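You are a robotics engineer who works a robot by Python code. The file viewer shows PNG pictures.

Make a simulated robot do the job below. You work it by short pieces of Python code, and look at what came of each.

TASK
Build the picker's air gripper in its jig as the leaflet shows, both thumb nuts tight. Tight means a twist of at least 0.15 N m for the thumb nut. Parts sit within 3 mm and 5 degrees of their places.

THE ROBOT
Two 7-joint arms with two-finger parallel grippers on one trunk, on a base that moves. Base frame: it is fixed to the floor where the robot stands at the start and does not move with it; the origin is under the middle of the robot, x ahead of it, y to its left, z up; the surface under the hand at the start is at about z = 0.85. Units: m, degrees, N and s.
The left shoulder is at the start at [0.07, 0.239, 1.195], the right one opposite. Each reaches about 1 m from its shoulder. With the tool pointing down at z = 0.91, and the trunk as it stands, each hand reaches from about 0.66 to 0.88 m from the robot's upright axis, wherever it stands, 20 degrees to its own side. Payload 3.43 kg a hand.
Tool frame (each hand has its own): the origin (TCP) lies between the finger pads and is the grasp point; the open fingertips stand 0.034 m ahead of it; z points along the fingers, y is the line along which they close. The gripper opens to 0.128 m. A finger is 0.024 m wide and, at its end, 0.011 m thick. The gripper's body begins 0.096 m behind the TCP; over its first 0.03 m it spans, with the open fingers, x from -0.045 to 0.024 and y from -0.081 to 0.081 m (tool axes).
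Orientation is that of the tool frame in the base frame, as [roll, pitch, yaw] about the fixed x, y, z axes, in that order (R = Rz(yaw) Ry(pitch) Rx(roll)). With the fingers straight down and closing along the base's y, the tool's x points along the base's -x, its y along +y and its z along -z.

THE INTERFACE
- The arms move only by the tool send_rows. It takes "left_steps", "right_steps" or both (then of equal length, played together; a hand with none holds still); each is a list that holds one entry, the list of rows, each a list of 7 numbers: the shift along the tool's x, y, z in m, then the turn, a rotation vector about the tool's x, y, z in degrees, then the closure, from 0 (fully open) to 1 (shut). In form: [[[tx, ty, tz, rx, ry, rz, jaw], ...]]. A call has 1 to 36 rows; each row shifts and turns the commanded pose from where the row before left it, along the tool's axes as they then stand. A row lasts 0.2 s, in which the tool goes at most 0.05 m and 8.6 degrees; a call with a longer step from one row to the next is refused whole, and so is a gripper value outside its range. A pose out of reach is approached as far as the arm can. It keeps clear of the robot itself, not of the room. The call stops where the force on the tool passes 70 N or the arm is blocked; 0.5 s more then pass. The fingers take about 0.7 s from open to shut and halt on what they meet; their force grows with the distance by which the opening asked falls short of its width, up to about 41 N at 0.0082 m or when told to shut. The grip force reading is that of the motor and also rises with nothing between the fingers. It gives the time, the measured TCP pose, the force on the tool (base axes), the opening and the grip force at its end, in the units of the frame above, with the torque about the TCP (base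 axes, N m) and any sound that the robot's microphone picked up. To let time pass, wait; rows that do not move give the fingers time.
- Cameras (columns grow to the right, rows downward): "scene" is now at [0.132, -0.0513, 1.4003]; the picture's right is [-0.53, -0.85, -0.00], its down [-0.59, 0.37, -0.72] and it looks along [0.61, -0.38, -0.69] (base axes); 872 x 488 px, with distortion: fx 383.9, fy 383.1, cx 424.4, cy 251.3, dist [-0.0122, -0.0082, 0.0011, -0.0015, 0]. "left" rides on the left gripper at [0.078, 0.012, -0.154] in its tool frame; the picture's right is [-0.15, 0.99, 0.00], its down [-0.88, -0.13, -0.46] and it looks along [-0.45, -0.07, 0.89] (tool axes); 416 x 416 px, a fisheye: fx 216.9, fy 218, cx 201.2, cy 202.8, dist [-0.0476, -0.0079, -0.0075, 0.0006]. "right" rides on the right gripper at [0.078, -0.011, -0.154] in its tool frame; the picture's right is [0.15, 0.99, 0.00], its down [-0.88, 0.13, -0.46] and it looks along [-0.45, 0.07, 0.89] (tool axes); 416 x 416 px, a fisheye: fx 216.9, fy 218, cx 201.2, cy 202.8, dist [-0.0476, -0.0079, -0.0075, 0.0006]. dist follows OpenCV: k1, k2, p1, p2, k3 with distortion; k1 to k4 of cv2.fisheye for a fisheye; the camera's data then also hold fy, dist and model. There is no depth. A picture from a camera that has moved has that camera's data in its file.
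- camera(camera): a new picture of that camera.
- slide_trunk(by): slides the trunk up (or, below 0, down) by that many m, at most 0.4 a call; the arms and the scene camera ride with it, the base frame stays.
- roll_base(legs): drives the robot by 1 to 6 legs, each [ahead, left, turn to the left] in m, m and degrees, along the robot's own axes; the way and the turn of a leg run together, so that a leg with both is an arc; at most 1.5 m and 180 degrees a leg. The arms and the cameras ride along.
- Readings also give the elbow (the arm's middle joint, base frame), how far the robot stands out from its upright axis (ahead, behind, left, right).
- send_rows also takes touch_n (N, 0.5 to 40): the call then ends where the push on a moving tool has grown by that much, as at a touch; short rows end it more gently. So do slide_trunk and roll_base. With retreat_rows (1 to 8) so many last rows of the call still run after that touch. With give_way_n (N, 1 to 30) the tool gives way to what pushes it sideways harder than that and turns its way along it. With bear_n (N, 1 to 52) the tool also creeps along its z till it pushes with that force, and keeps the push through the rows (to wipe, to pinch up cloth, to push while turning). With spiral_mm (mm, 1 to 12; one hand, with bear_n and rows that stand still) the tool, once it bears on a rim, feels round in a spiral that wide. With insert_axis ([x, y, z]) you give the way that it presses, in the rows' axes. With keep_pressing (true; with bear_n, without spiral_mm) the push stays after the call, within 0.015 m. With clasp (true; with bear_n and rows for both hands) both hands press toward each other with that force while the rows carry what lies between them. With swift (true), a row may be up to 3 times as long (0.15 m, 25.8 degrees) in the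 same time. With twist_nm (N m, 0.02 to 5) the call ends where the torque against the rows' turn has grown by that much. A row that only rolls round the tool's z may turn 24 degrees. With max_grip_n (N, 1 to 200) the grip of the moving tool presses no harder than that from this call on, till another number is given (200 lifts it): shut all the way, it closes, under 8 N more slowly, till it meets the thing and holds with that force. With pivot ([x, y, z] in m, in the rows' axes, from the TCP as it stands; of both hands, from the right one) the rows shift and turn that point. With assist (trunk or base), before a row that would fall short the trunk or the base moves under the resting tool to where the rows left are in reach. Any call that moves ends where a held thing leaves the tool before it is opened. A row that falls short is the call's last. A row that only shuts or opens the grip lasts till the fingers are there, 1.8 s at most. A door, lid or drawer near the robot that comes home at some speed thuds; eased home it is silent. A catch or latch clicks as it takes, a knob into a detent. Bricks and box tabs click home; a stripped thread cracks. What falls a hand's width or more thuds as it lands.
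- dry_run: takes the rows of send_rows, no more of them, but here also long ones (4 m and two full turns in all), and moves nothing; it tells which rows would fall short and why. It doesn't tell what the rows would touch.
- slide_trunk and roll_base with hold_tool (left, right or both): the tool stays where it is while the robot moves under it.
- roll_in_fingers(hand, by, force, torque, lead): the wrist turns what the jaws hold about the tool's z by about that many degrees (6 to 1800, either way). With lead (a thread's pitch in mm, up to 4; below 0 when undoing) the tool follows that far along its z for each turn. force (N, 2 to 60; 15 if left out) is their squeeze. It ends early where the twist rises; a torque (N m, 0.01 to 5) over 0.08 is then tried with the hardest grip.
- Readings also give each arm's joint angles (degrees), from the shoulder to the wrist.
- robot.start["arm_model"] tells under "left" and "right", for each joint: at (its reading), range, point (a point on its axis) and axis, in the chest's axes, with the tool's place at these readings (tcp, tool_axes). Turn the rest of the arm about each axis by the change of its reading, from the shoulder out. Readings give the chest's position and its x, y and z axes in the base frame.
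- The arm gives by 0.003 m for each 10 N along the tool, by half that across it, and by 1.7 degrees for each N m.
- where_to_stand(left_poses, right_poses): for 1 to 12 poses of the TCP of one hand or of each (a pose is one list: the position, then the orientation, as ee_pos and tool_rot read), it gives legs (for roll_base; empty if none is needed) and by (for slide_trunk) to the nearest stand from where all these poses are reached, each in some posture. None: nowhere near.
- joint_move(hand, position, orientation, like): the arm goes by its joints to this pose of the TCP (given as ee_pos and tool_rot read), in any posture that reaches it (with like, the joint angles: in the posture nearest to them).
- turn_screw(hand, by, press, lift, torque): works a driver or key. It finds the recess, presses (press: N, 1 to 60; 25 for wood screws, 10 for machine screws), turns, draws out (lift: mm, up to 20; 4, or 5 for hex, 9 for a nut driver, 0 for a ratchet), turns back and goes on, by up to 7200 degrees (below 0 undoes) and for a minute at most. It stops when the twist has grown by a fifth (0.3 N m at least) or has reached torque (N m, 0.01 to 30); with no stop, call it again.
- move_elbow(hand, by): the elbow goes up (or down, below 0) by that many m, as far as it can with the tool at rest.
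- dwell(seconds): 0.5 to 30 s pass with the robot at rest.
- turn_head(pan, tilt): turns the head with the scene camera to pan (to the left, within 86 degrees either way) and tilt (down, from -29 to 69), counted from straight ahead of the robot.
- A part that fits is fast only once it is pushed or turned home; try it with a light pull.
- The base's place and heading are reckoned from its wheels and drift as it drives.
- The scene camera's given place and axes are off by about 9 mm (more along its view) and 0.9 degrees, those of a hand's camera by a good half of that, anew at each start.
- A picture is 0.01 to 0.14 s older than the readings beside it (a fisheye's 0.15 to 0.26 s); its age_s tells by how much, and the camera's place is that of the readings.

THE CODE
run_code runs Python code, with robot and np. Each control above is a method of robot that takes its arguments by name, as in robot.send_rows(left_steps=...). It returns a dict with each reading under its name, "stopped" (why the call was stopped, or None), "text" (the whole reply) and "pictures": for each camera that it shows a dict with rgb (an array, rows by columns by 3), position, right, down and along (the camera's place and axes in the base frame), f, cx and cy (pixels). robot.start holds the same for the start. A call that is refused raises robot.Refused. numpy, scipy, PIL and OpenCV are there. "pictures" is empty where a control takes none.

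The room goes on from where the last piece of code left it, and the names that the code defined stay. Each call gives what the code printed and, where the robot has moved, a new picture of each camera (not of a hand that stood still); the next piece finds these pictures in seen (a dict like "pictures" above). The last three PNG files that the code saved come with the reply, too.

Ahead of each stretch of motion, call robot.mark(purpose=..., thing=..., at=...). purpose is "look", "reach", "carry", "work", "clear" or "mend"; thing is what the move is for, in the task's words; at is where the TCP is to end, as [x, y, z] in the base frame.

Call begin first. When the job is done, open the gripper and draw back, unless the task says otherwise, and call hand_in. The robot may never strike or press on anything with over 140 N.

Request:
begin()

```text
The code runs in /workdir/runs/start0.
time: 0.0
left_ee_pos: [0.5826, -0.1186, 1.1675]
left_tool_rot: [179.9, -0.2, 179.9]
left_force: [0.2, -0.4, 1.0]
left_ft_torque: [0.01, 0.02, 0.0]
left_finger_gap: 0.128
left_gripper_force: 0.1
left_joint angles: [106.4, -1.5, -80.0, 73.2, -76.8, 103.4, -102.2]
left_elbow: [0.4798, 0.1978, 1.3227]
right_ee_pos: [0.3349, -0.5135, 1.1567]
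right_tool_rot: [179.9, -0.2, -180.0]
right_force: [-0.5, -1.0, 0.6]
right_ft_torque: [-0.02, -0.01, 0.02]
right_finger_gap: 0.1279
right_gripper_force: 0.0
right_joint angles: [23.7, 123.7, -14.8, 123.7, 122.2, -83.0, 20.3]
right_elbow: [0.0062, -0.5996, 1.4192]
trunk travel left (down, up): [-0.675, 0.265]
robot x, y, heading: [-0.001, 0.0024, -0.1]
stands out: [0.629, 0.299, 0.299, 0.688]
chest position: [0.0034, -0.0026, 1.1944]
chest axes: [[1.0, 0.0, -0.003], [0.0, 1.0, 0.0023], [0.003, -0.0023, 1.0]]
head pan, tilt: [-31.7, 43.8]
at 0 s; pictures: scene, right, left
```

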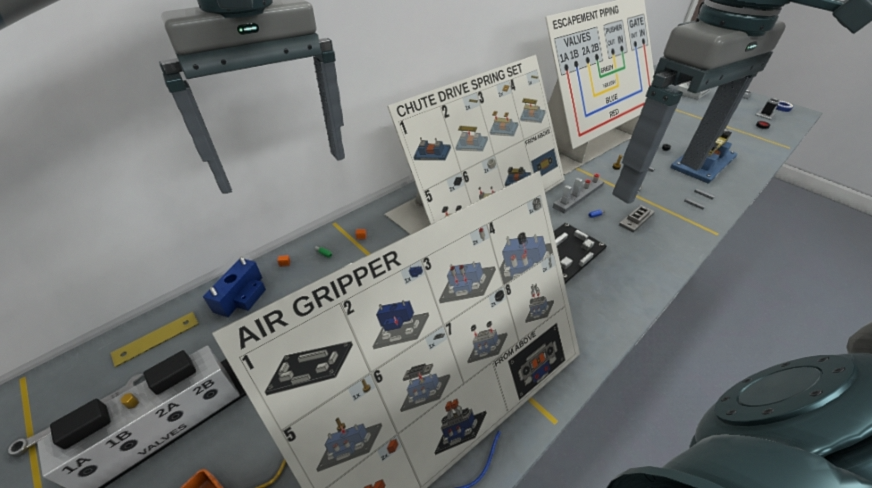

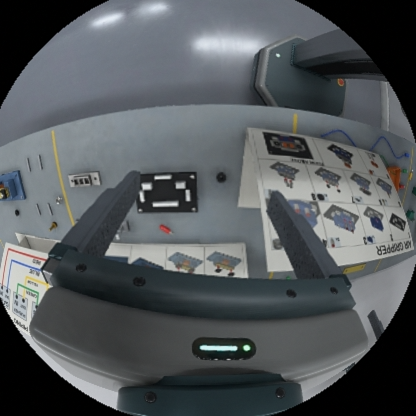

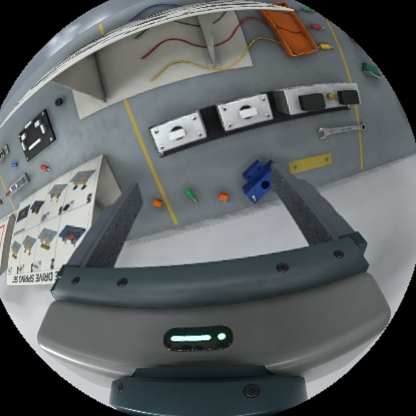

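```python
from PIL import Image
import cv2, os
print(robot.start.keys())
print(os.getcwd())
P=robot.start['pictures']
for k,v in P.items():
    print(k,{a:(b if a!='rgb' else b.shape) for a,b in v.items()})
def save(rgb,name,box=None,s=3):
    im=Image.fromarray(np.asarray(rgb).astype(np.uint8))
    if box: im=im.crop(box)
    im=im.resize((int(im.width*s),int(im.height*s)),Image.LANCZOS)
    im.save(name)
save(P['scene']['rgb'],'a.png',(200,160,600,488),4)
save(P['right']['rgb'],'b.png',(0,90,416,300),4)
print(robot.start['arm_model'])
```

```text
dict_keys(['stopped', 'text', 'time', 'left_ee_pos', 'left_tool_rot', 'left_force', 'left_ft_torque', 'left_finger_gap', 'left_gripper_force', 'left_joint angles', 'left_elbow', 'right_ee_pos', 'right_tool_rot', 'right_force', 'right_ft_torque', 'right_finger_gap', 'right_gripper_force', 'right_joint angles', 'right_elbow', 'trunk travel left (down, up)', 'robot x, y, heading', 'stands out', 'chest position', 'chest axes', 'head pan, tilt', 'pictures', 'arm_model'])
/workdir/runs/start0
scene {'position': array([ 0.132 , -0.0513,  1.4003]), 'right': array([-5.259e-01, -8.506e-01, -4.000e-04]), 'down': array([-0.5909,  0.3656, -0.7191]), 'along': array([ 0.6118, -0.378 , -0.6949]), 'f': 383.9, 'cx': 424.4, 'cy': 251.3, 'fy': 383.1, 'dist': array([-0.0122, -0.0082,  0.0011, -0.0015,  0.    ]), 'model': 'radial', 'age_s': 0.137, 'rgb': (488, 872, 3)}
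right {'position': array([ 0.2578, -0.5236,  1.3102]), 'right': array([-0.1465,  0.9892,  0.0012]), 'down': array([0.8815, 0.1299, 0.4541]), 'along': array([ 0.449 ,  0.0676, -0.891 ]), 'f': 216.9, 'cx': 201.2, 'cy': 202.8, 'fy': 218.0, 'dist': array([-0.0476, -0.0079, -0.0075,  0.0006]), 'model': 'fisheye', 'age_s': 0.24, 'rgb': (416, 416, 3)}
left {'position': array([ 0.5043, -0.1078,  1.323 ]), 'right': array([0.1449, 0.9895, 0.0025]), 'down': array([ 0.8811, -0.1302,  0.4546]), 'along': array([ 0.4501, -0.0637, -0.8907]), 'f': 216.9, 'cx': 201.2, 'cy': 202.8, 'fy': 218.0, 'dist': array([-0.0476, -0.0079, -0.0075,  0.0006]), 'model': 'fisheye', 'age_s': 0.213, 'rgb': (416, 416, 3)}
{'left': {'at': [106.37, -1.52, -80.0, 73.24, -76.79, 103.42, -102.23], 'range': [[-66.0, 170.0], [-23.0, 147.0], [-147.0, 147.0], [2.0, 144.0], [-164.0, 164.0], [-115.0, 115.0], [-172.0, 172.0]], 'point': [[0.0664, 0.166, 0.0002], [0.0664, 0.2422, 0.0], [0.1896, 0.2389, 0.0366], [0.4745, 0.199, 0.1272], [0.5272, 0.1051, 0.1601], [0.5742, -0.1123, 0.2142], [0.5744, -0.1124, 0.1592]], 'axis': [[0.0, -1.0, 0.0023], [-0.2847, 0.0022, 0.9586], [-0.9583, 0.0258, -0.2847], [0.276, -0.1757, -0.945], [-0.205, 0.9498, -0.2365], [0.9773, 0.212, 0.0042], [-0.0051, 0.0034, 1.0]], 'slides': [False, False, False, False, False, False, False], 'tcp': [0.5754, -0.1131, -0.0218], 'tool_axes': [[-1.0, -0.0002, -0.0051], [-0.0002, 1.0, -0.0035], [0.0051, -0.0034, -1.0]]}, 'right': {'at': [23.72, 123.74, -14.78, 123.7, 122.23, -83.02, 20.27], 'range': [[-66.0, 170.0], [-23.0, 147.0], [-147.0, 147.0], [2.0, 144.0], [-164.0, 164.0], [-115.0, 115.0], [-172.0, 172.0]], 'point': [[0.0664, -0.1606, 0.0009], [0.0664, -0.2367, 0.0011], [0.0375, -0.3434, 0.0666], [0.0017, -0.5971, 0.2259], [0.1135, -0.5852, 0.2306], [0.3268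, -0.5066, 0.2036], [0.3271, -0.5068, 0.1486]], 'axis': [[0.0, -1.0, 0.0023], [-0.9143, -0.0009, -0.405], [-0.225, -0.8304, 0.5097], [-0.0924, 0.539, 0.8372], [0.9318, 0.3433, -0.1182], [0.3463, -0.9381, 0.0052], [0.005, -0.0037, -1.0]], 'slides': [False, False, False, False, False, False, False], 'tcp': [0.328, -0.5075, -0.0324], 'tool_axes': [[-1.0, 0.0001, -0.005], [0.0001, 1.0, -0.0037], [0.005, -0.0037, -1.0]]}}
at 0 s; pictures: a.png, b.png
```

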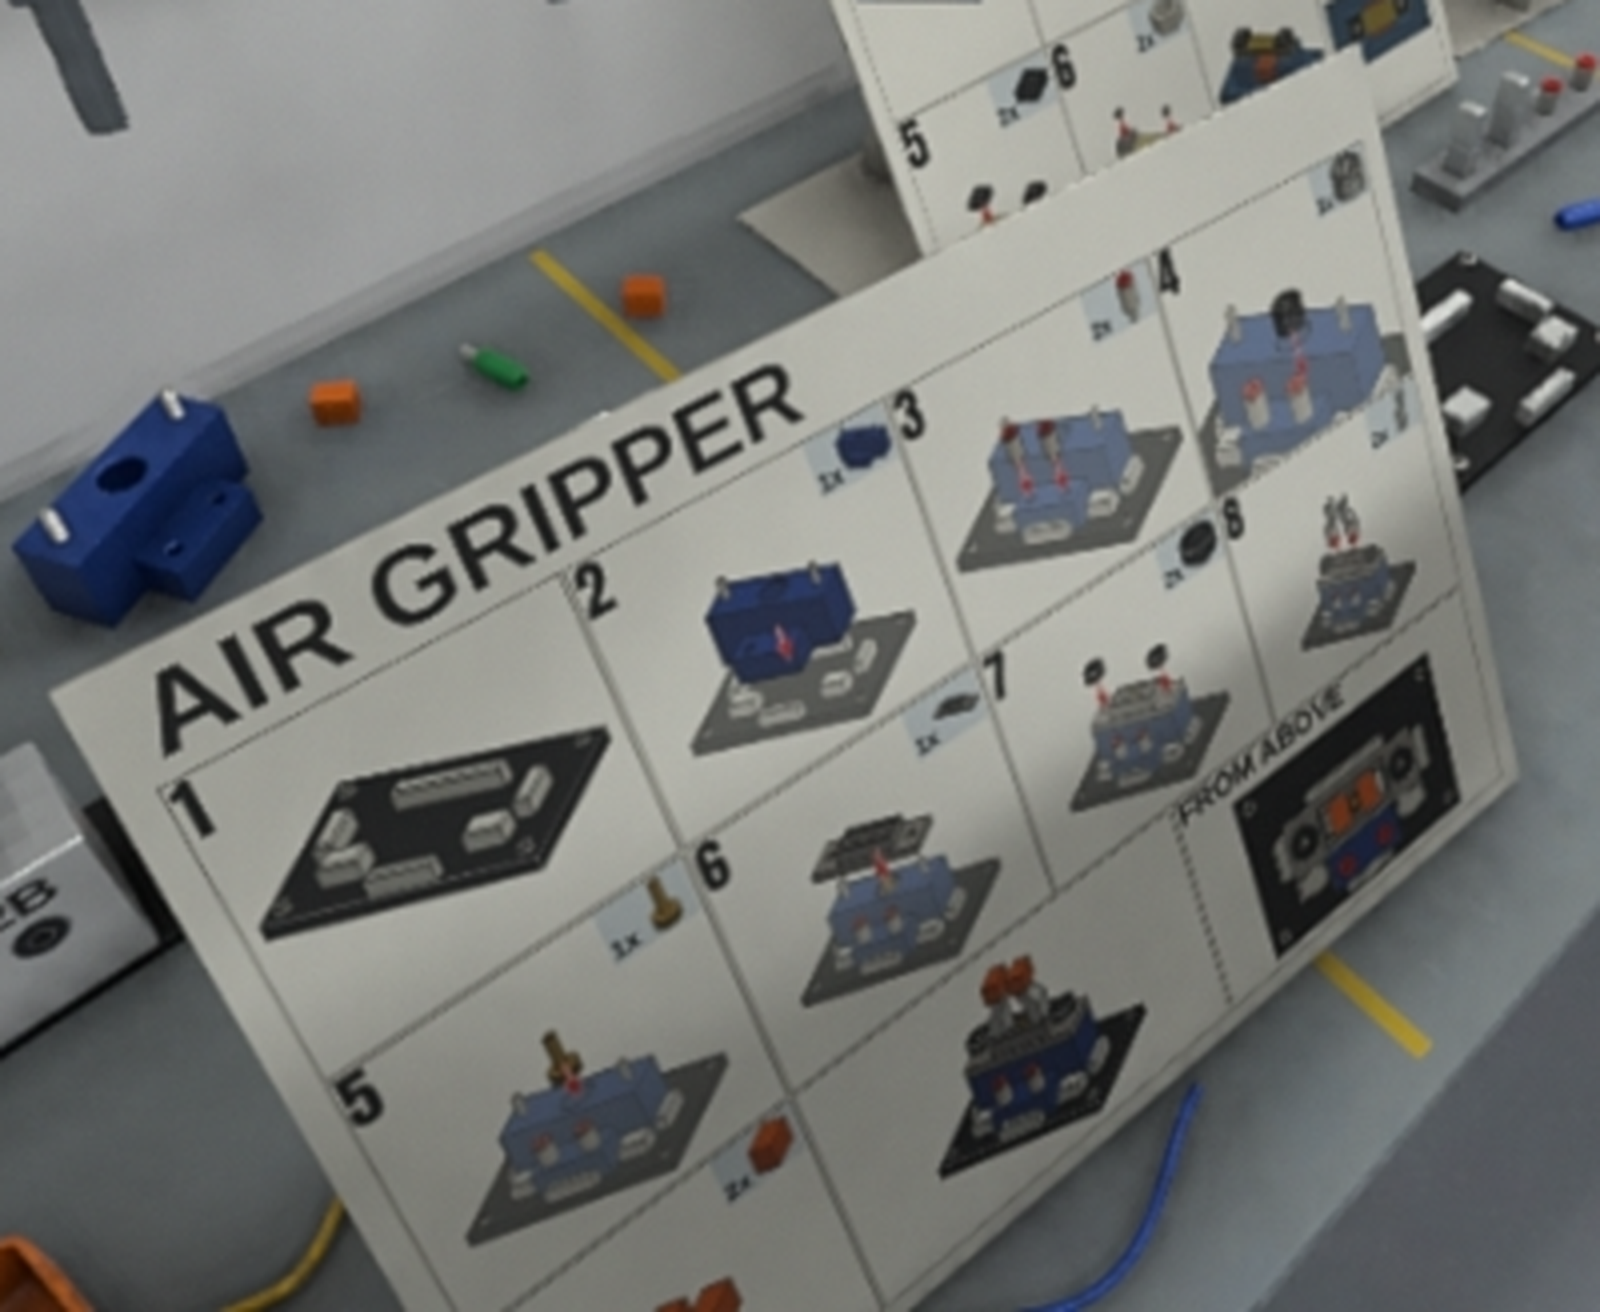

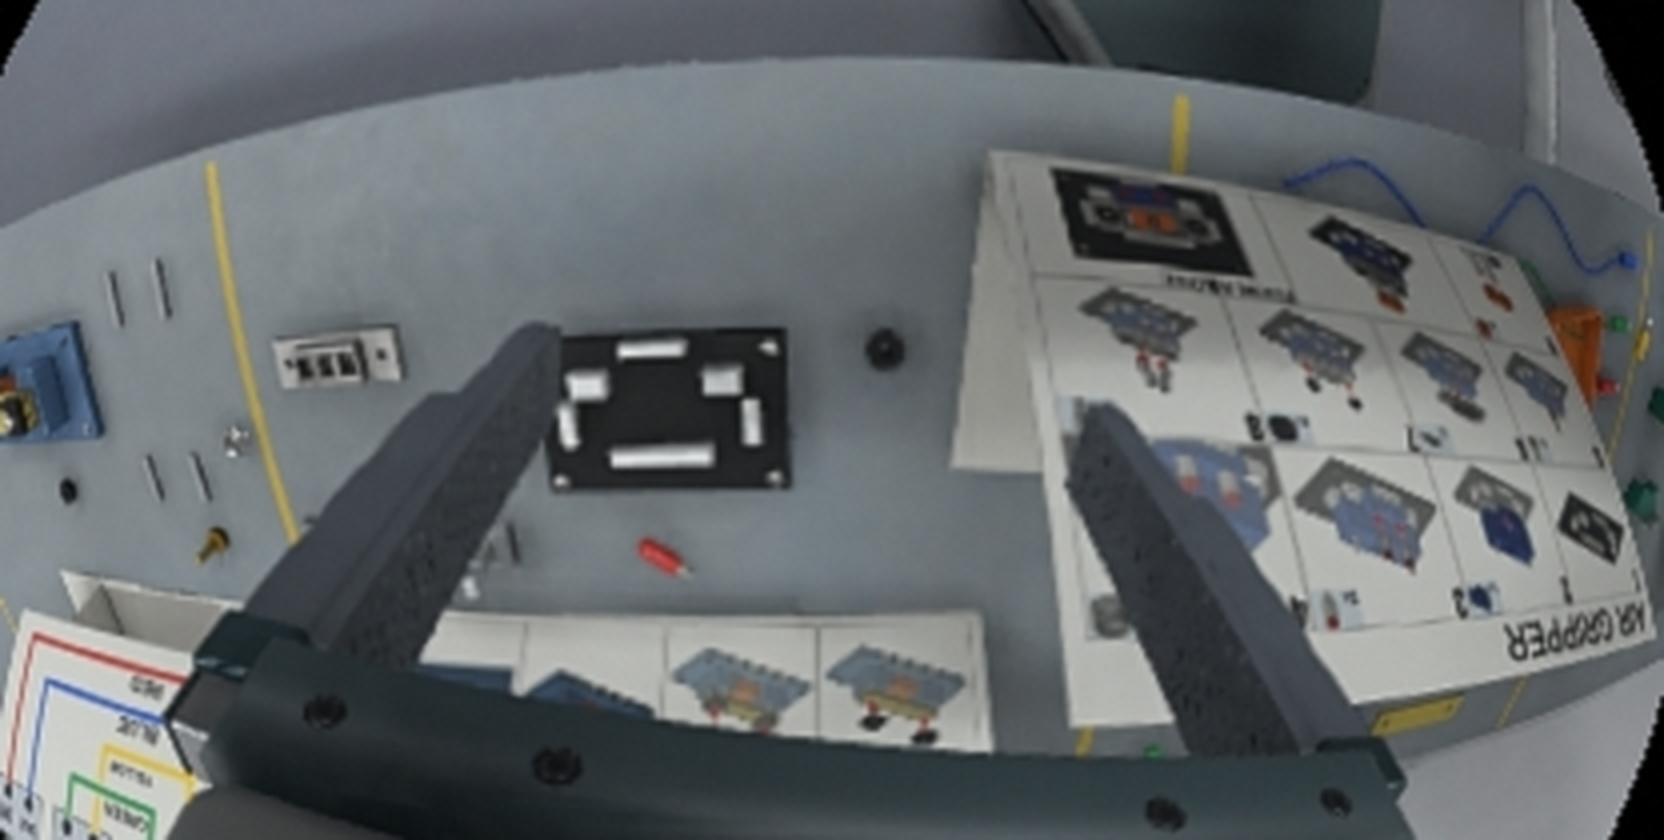

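```python
from scipy.spatial.transform import Rotation as Rot
np.set_printoptions(precision=4,suppress=True,linewidth=150)
def Kmat(c): return np.array([[c['f'],0,c['cx']],[0,c.get('fy',c['f']),c['cy']],[0,0,1.]])
def Rc(c): return np.array([c['right'],c['down'],c['along']]).T
def ray(c,uv):
    p=np.array(uv,float).reshape(-1,1,2)
    if c['model']=='fisheye':
        x=(p[:,0,0]-c['cx'])/c['f']; y=(p[:,0,1]-c['cy'])/c['fy']
        td=np.hypot(x,y); th=td.copy(); k=c['dist']
        for _ in range(20):
            f=th*(1+k[0]*th**2+k[1]*th**4+k[2]*th**6+k[3]*th**8)-td
            df=1+3*k[0]*th**2+5*k[1]*th**4+7*k[2]*th**6+9*k[3]*th**8
            th-=f/df
        s=np.sin(th)/np.maximum(td,1e-9)
        d=np.c_[x*s,y*s,np.cos(th)]
    else:
        n=cv2.undistortPoints(p,Kmat(c),np.array(c['dist'],float)).reshape(-1,2)
        d=np.c_[n,np.ones(len(n))]
    d=d@Rc(c).T
    d/=np.linalg.norm(d,axis=1)[:,None]
    return d if np.ndim(uv)>1 else d[0]
def hit(c,uv,z):
    d=ray(c,uv); o=np.array(c['position'])
    t=(z-o[2])/d[...,2]
    return o+(d*t[:,None] if d.ndim>1 else d*t)
def proj(c,X):
    X=np.array(X,float); one=X.ndim==1
    Xc=(X.reshape(-1,3)-c['position'])@Rc(c)
    if c['model']=='fisheye':
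        r=np.hypot(Xc[:,0],Xc[:,1]); th=np.arctan2(r,Xc[:,2]); k=c['dist']
        td=th*(1+k[0]*th**2+k[1]*th**4+k[2]*th**6+k[3]*th**8)
        u=np.c_[c['cx']+c['f']*td*Xc[:,0]/np.maximum(r,1e-12),c['cy']+c['fy']*td*Xc[:,1]/np.maximum(r,1e-12)]
    else:
        u=cv2.projectPoints(Xc.reshape(-1,1,3),np.zeros(3),np.zeros(3),Kmat(c),np.array(c['dist'],float))[0].reshape(-1,2)
    return u[0] if one else u
def tri(obs):
    A=np.zeros((3,3));b=np.zeros(3)
    for c,uv in obs:
        d=ray(c,uv);M=np.eye(3)-np.outer(d,d);A+=M;b+=M@c['position']
    X=np.linalg.solve(A,b)
    return X,[np.round(proj(c,X)-uv,1) for c,uv in obs]
def ortho(c,xr,yr,z,res=0.001):
    # picture: up = +x, right = -y
    xs=np.arange(xr[1],xr[0],-res); ys=np.arange(yr[1],yr[0],-res)
    X,Y=np.meshgrid(xs,ys,indexing='ij')
    pts=np.c_[X.ravel(),Y.ravel(),np.full(X.size,z)]
    u=proj(c,pts).astype(np.float32)
    bad=((pts-c['position'])@np.array(c['along']))<0.02
    u[bad]=-10
    return cv2.remap(np.asarray(c['rgb']).astype(np.uint8),u[:,0].reshape(X.shape),u[:,1].reshape(X.shape),cv2.INTER_CUBIC)
S0,R0,L0=P['scene'],P['right'],P['left']
for n,uv in dict(body=(235,292),pad1=(284,261),pad2=(361,234),green=(324,252),jig=(580,250),rack=(578,195),cover=(637,218),piston=(619,163),nut=(666,147),blue=(596,213),edge1=(525,470),edge2=(815,115),back=(150,320)).items():
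    print(n,hit(S0,uv,0.855))
for n,uv in dict(jig=(168,192),nut=(221,177),cover=(85,179),piston=(53,226),nut2=(17,212),spring=(59,200),red=(165,229),edge=(220,104)).items():
    print(n,hit(R0,uv,0.855))
for n,uv in dict(body=(258,180),pad1=(224,197),pad2=(158,203),jig=(36,135),nut=(59,101)).items():
    print(n,hit(L0,uv,0.855))
Image.fromarray(ortho(R0,(0.1,0.8),(-1.3,0.2),0.855,0.001)).save('a.png')
Image.fromarray(ortho(L0,(0.1,0.8),(-1.0,0.5),0.855,0.001)).save('b.png')
Image.fromarray(ortho(S0,(0.1,0.8),(-1.3,0.3),0.855,0.001)).save('c.png')
```

```text
body [0.704  0.0059 0.855 ]
pad1 [ 0.7357 -0.0954  0.855 ]
pad2 [ 0.7292 -0.2605  0.855 ]
green [ 0.7182 -0.1727  0.855 ]
jig [ 0.4469 -0.6226  0.855 ]
rack [ 0.5837 -0.7681  0.855 ]
cover [ 0.4515 -0.8147  0.855 ]
piston [ 0.6282 -0.9782  0.855 ]
nut [ 0.6147 -1.1708  0.855 ]
blue [ 0.5129 -0.7493  0.855 ]
edge1 [ 0.1979 -0.2448  0.855 ]
edge2 [ 0.4821 -1.8372  0.855 ]
back [0.7167 0.1466 0.855 ]
jig [ 0.4708 -0.5693  0.855 ]
nut [ 0.4169 -0.4546  0.855 ]
cover [ 0.4637 -0.7877  0.855 ]
piston [ 0.6356 -0.9375  0.855 ]
nut2 [ 0.6182 -1.1282  0.855 ]
spring [ 0.5371 -0.8885  0.855 ]
red [ 0.5745 -0.5695  0.855 ]
edge [ 0.2575 -0.484   0.855 ]
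body [0.7007 0.0007 0.855 ]
pad1 [ 0.7334 -0.0848  0.855 ]
pad2 [ 0.7258 -0.2465  0.855 ]
jig [ 0.4651 -0.5655  0.855 ]
nut [ 0.4059 -0.4533  0.855 ]
at 0 s; pictures: a.png, b.png, c.png
```

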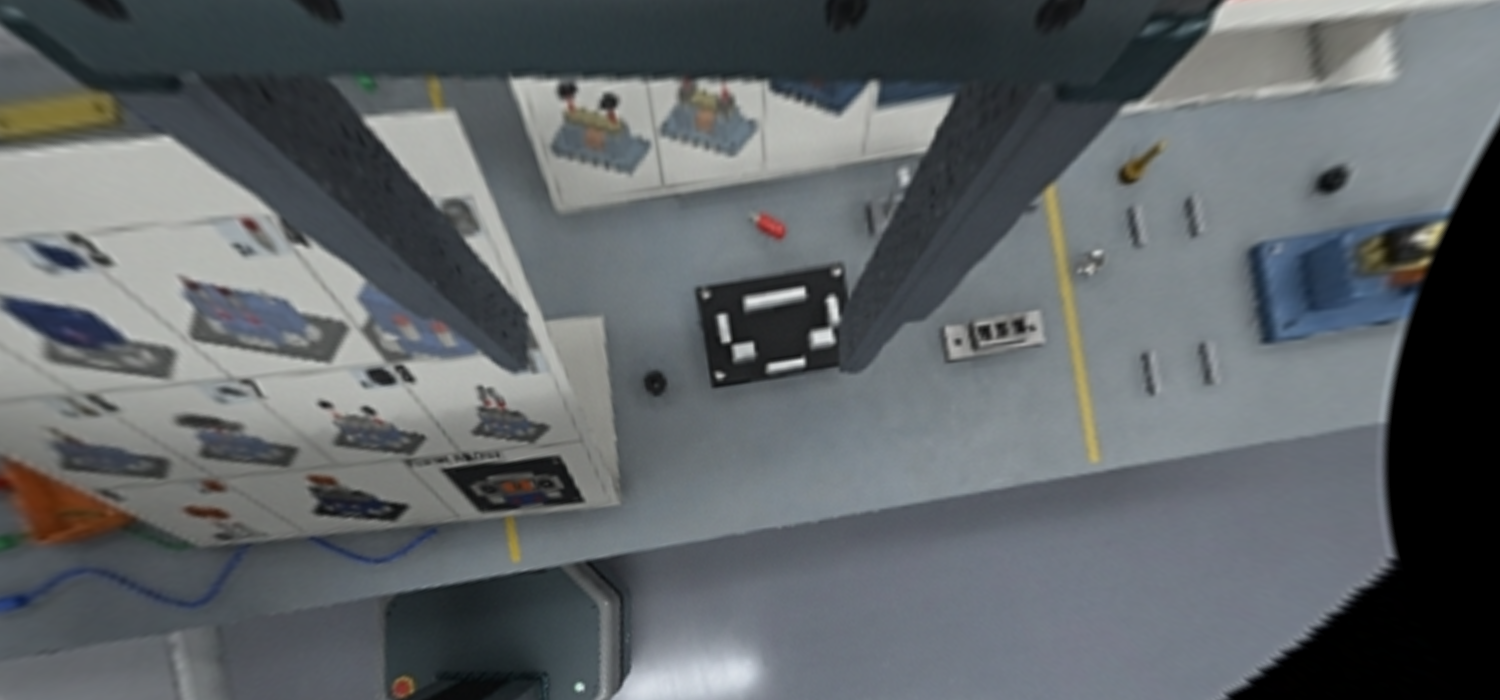

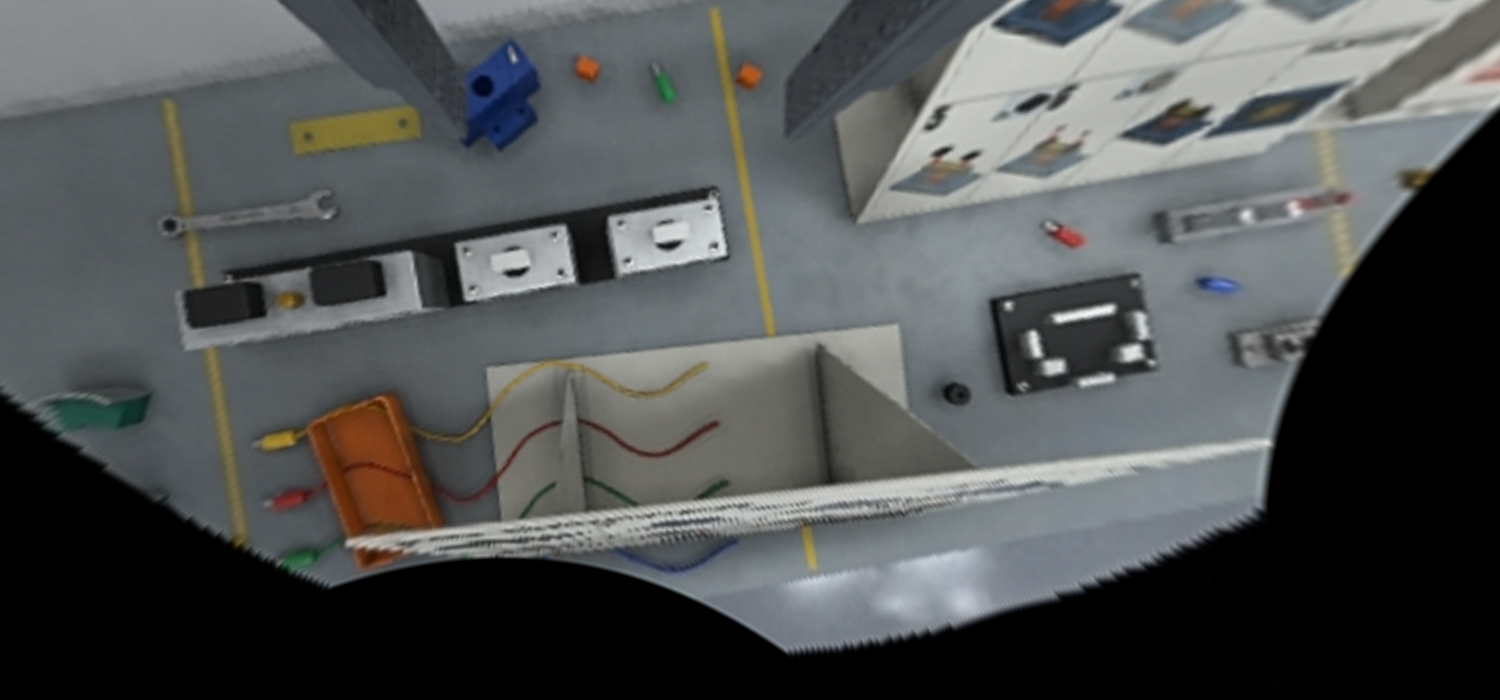

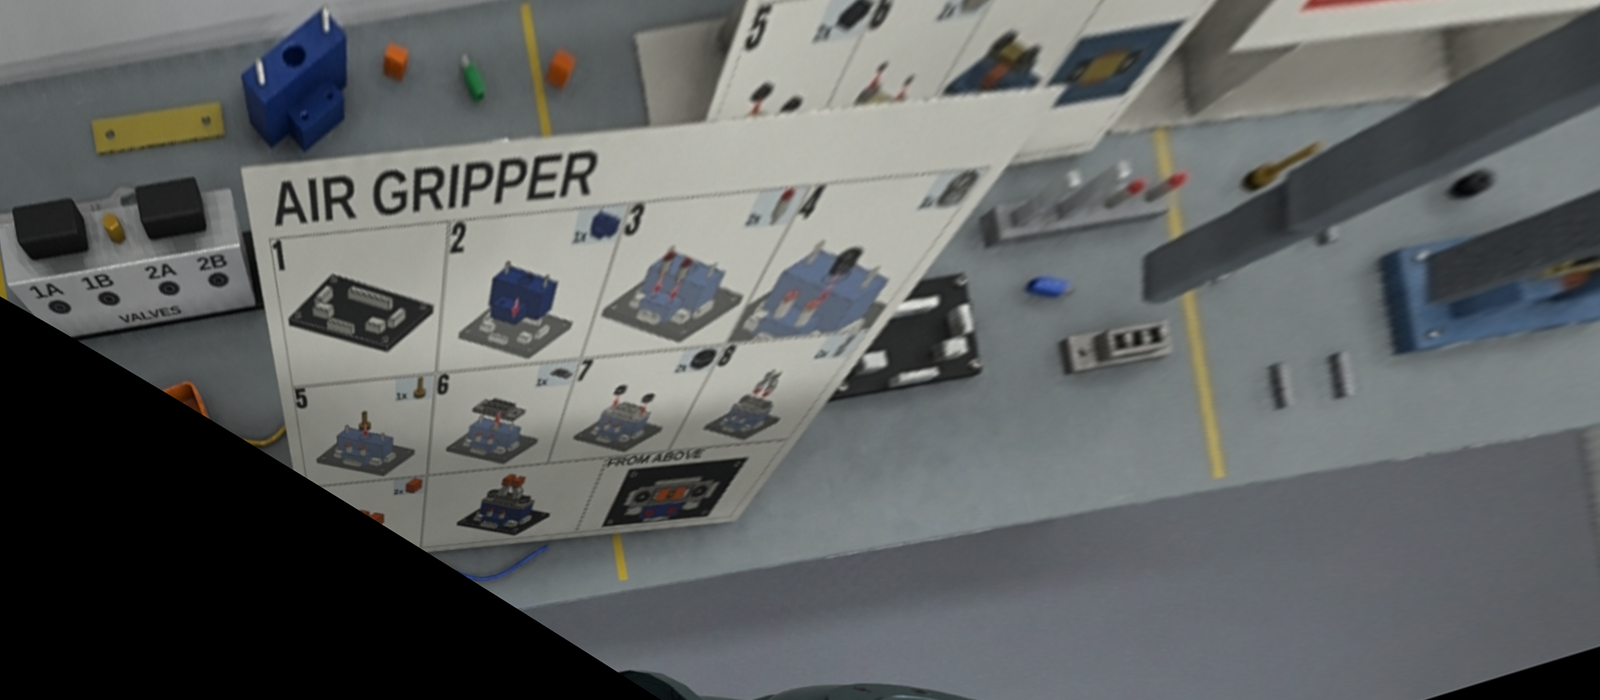

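```python
def snap(cam,n=4):
    cs=[robot.camera(camera=cam)['pictures'][cam] for _ in range(n)]
    c=dict(cs[-1]); c['rgb']=np.mean([np.asarray(x['rgb'],float) for x in cs],0).round().clip(0,255).astype(np.uint8)
    return c
S0=snap('scene',6);R0=snap('right',6);L0=snap('left',6)
robot.mark(purpose='look',thing='leaflet',at=[0.335,-0.5135,1.157])
r=robot.turn_head(pan=-35,tilt=60)
print(r['text'])
S1=snap('scene',6)
save(S1['rgb'],'a.png',None,2)
```

```text
time: 1.2
left_ee_pos: [0.5822, -0.1188, 1.1675]
left_tool_rot: [179.9, -0.2, 179.9]
left_force: [0.0, -0.2, -0.3]
left_ft_torque: [-0.01, -0.02, 0.04]
left_finger_gap: 0.128
left_gripper_force: 0.1
left_joint angles: [106.4, -1.6, -80.0, 73.2, -76.7, 103.5, -102.2]
left_elbow: [0.4798, 0.1978, 1.3227]
right_ee_pos: [0.3345, -0.5136, 1.1565]
right_tool_rot: [179.9, -0.2, -180.0]
right_force: [0.3, 0.3, 1.2]
right_ft_torque: [0.01, -0.02, -0.02]
right_finger_gap: 0.1279
right_gripper_force: 0.1
right_joint angles: [23.8, 123.7, -14.9, 123.7, 122.3, -83.1, 20.2]
right_elbow: [0.0062, -0.5996, 1.4192]
trunk travel left (down, up): [-0.675, 0.265]
robot x, y, heading: [-0.001, 0.0024, -0.1]
stands out: [0.629, 0.299, 0.299, 0.688]
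chest position: [0.0034, -0.0026, 1.1944]
chest axes: [[1.0, 0.0, -0.003], [0.0, 1.0, 0.0023], [0.003, -0.0023, 1.0]]
head pan, tilt: [-35.1, 59.9]
at 1 s; pictures: scene, a.png
```

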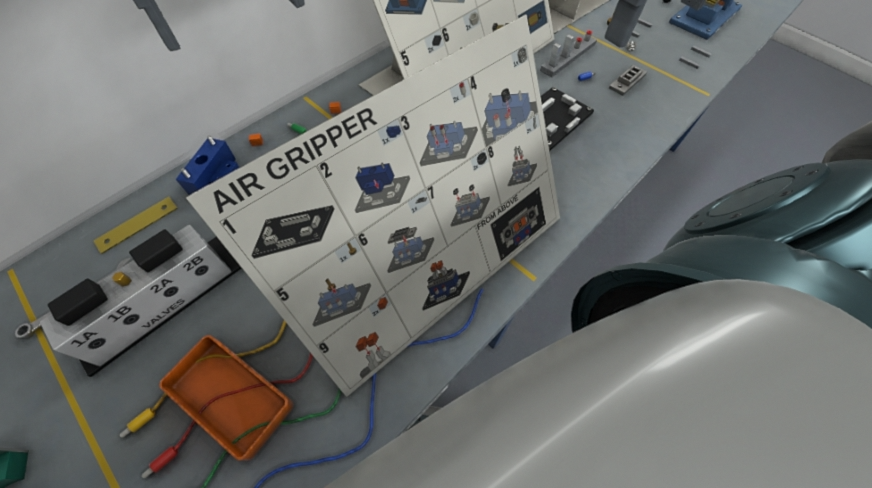

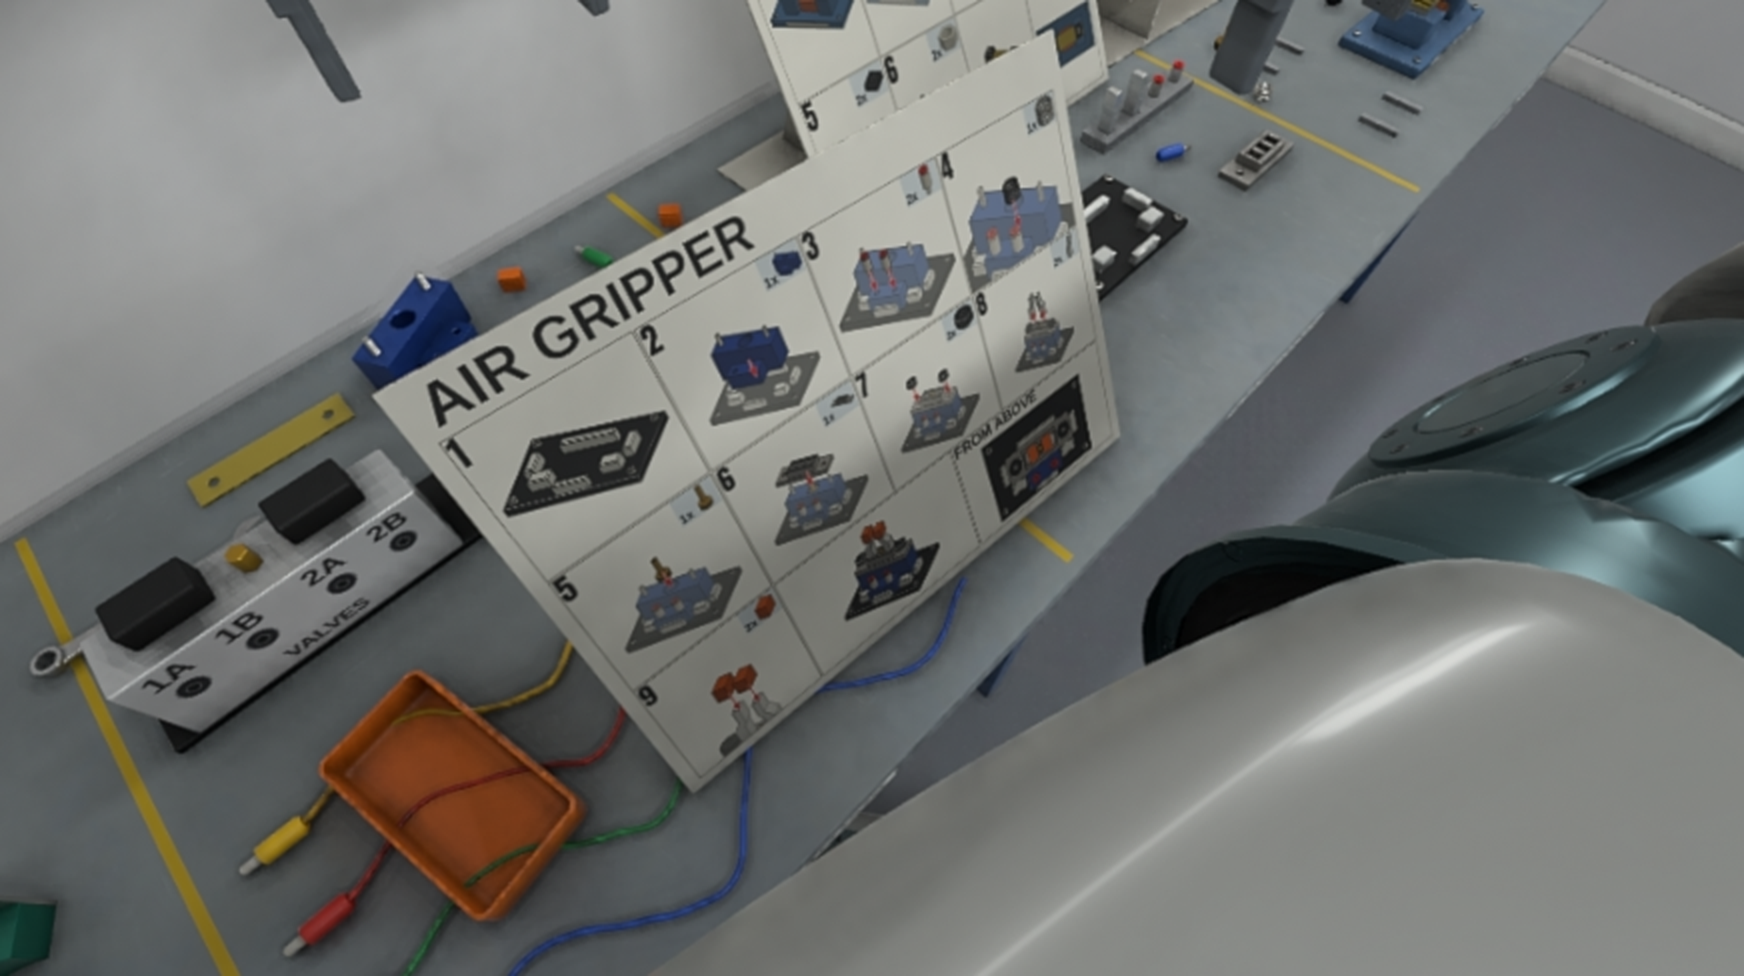

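```python
# corners
TL,e=tri([(S0,(212,333)),(S1,(187,198))]);print(TL,e)
print('BL',hit(S1,(347,396),0.85),'BR',hit(S1,(559.5,218),0.85),hit(R0,(247,128),0.85))
TR,e=tri([(S0,(540,171.5)),(S1,(526,15.5)),(R0,(267.5,271.5))]);print(TR,e)
BR,e=tri([(S0,(579.5,354)),(S1,(559.5,218)),(R0,(247,128))]);print(BR,e)
def rect(c,quad,W=1800,H=1500):
    # quad in pixels TL,TR,BR,BL ; undistorted homography
    d=ray(c,quad)@Rc(c); n=(d[:,:2]/d[:,2:]).astype(np.float32)
    Hm=cv2.getPerspectiveTransform(np.float32([[0,0],[W,0],[W,H],[0,H]]),n)
    xx,yy=np.meshgrid(np.arange(W),np.arange(H))
    p=np.c_[xx.ravel(),yy.ravel(),np.ones(W*H)]@Hm.T
    X=np.c_[p[:,:2]/p[:,2:],np.ones(len(p))]@Rc(c).T+c['position']
    u=proj(c,X).astype(np.float32)
    return cv2.remap(c['rgb'],u[:,0].reshape(H,W),u[:,1].reshape(H,W),cv2.INTER_LANCZOS4)
im=rect(S1,[(187,198),(526,15.5),(559.5,218),(347,396)],1800,1400)
Image.fromarray(im).save('a.png')
```

```text
[ 0.3671 -0.      1.1435] [array([ 1. , -0.2]), array([-1. ,  0.2])]
BL [ 0.2413 -0.0115  0.85  ] BR [ 0.2842 -0.4408  0.85  ] [ 0.2983 -0.4178  0.85  ]
[ 0.4291 -0.4147  1.1245] [array([-1.1, -2.4]), array([-0.1, -0.5]), array([ 0.1, -3.2])]
[ 0.2835 -0.4253  0.8687] [array([-4. , -3.9]), array([-3. , -1.8]), array([-0.3, -6.4])]
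at 1 s; pictures: a.png
```

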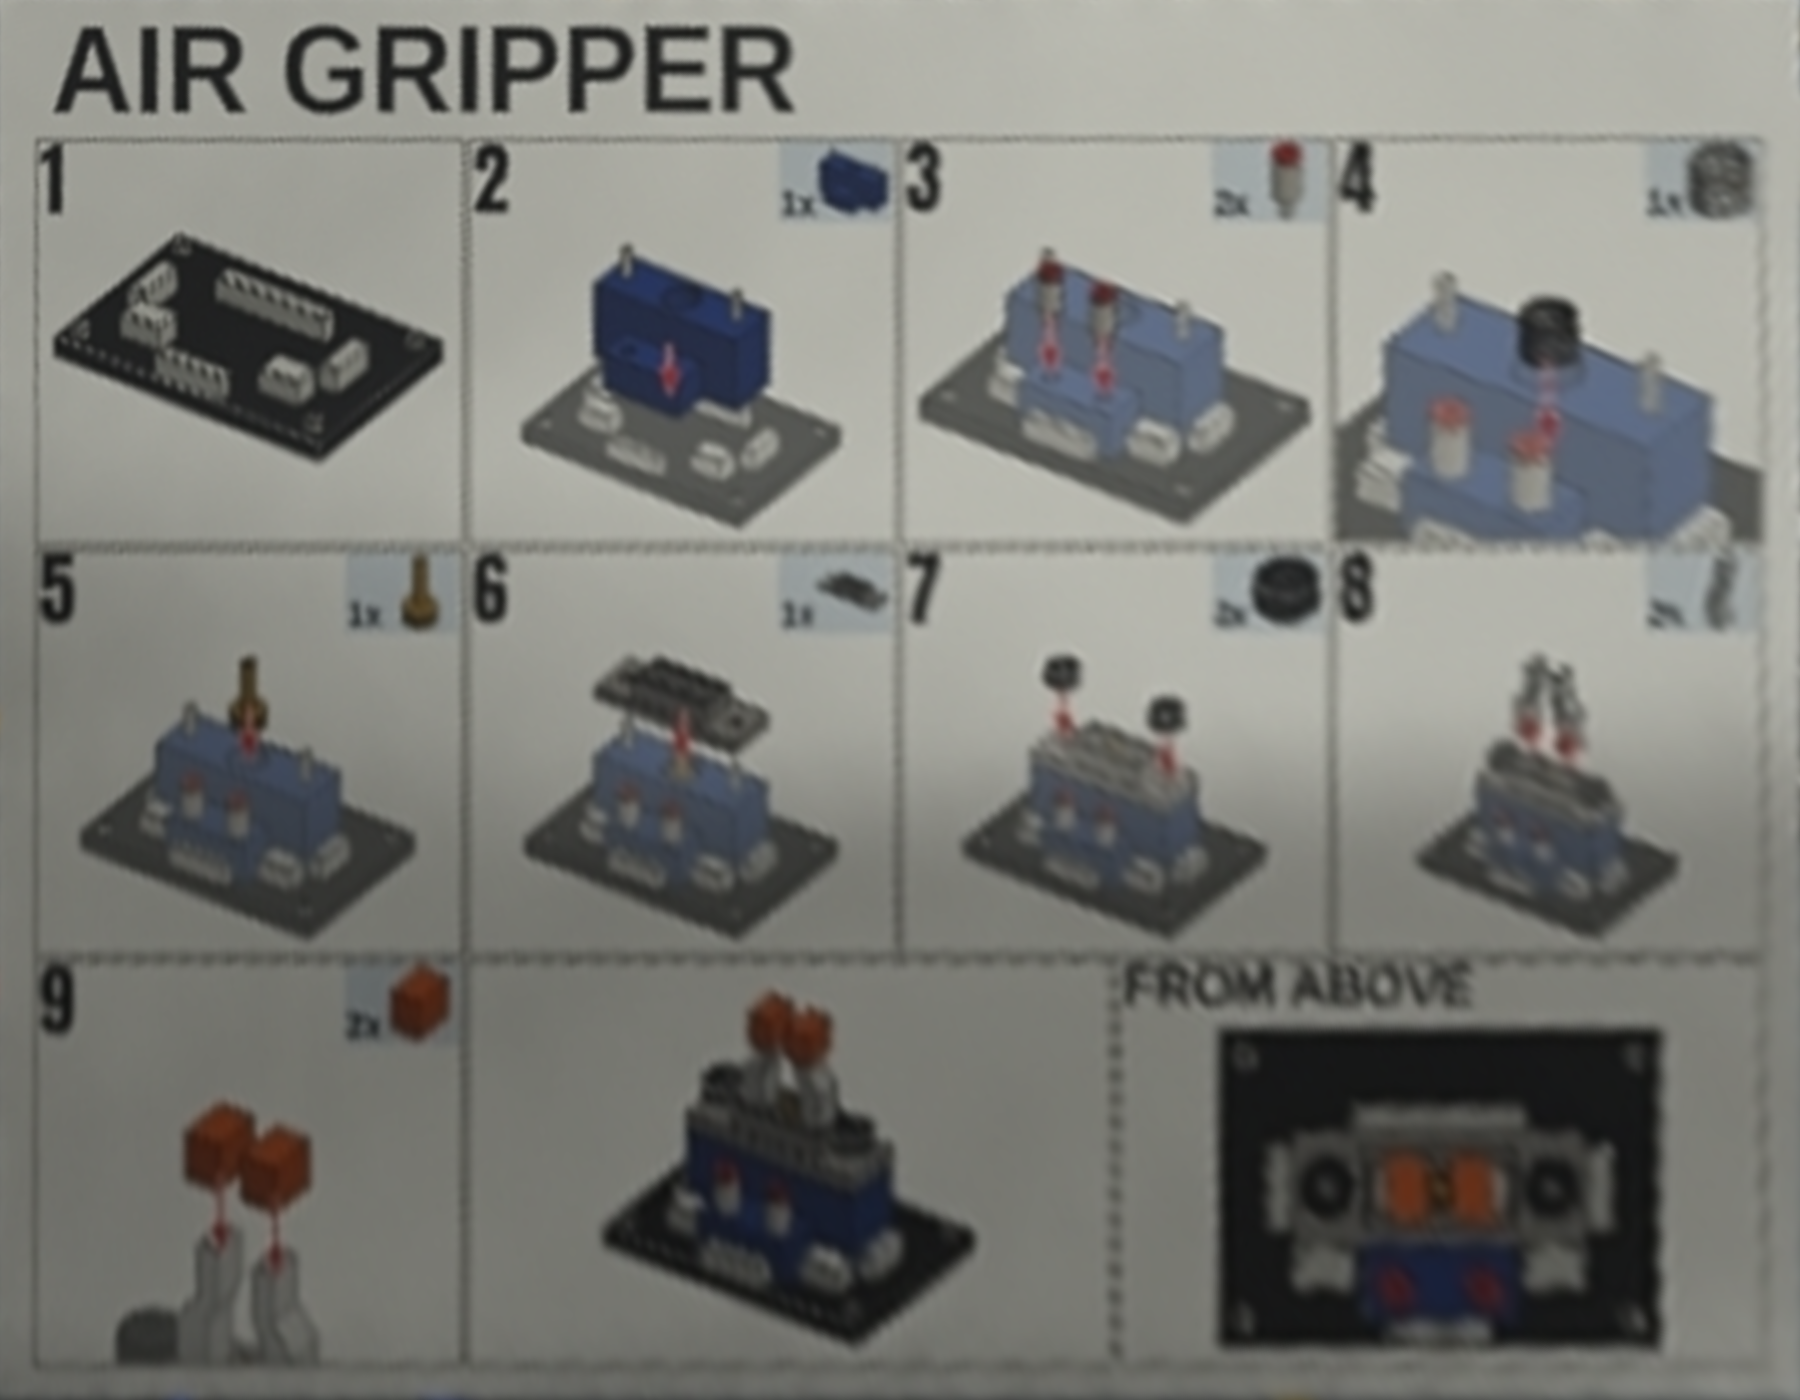

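```python
save(L0['rgb'],'a.png',(100,120,416,330),5)
save(S0['rgb'],'b.png',(180,190,420,340),7)
save(S0['rgb'],'c.png',(530,70,830,290),6)
```

```text
at 1 s; pictures: a.png, b.png, c.png
```

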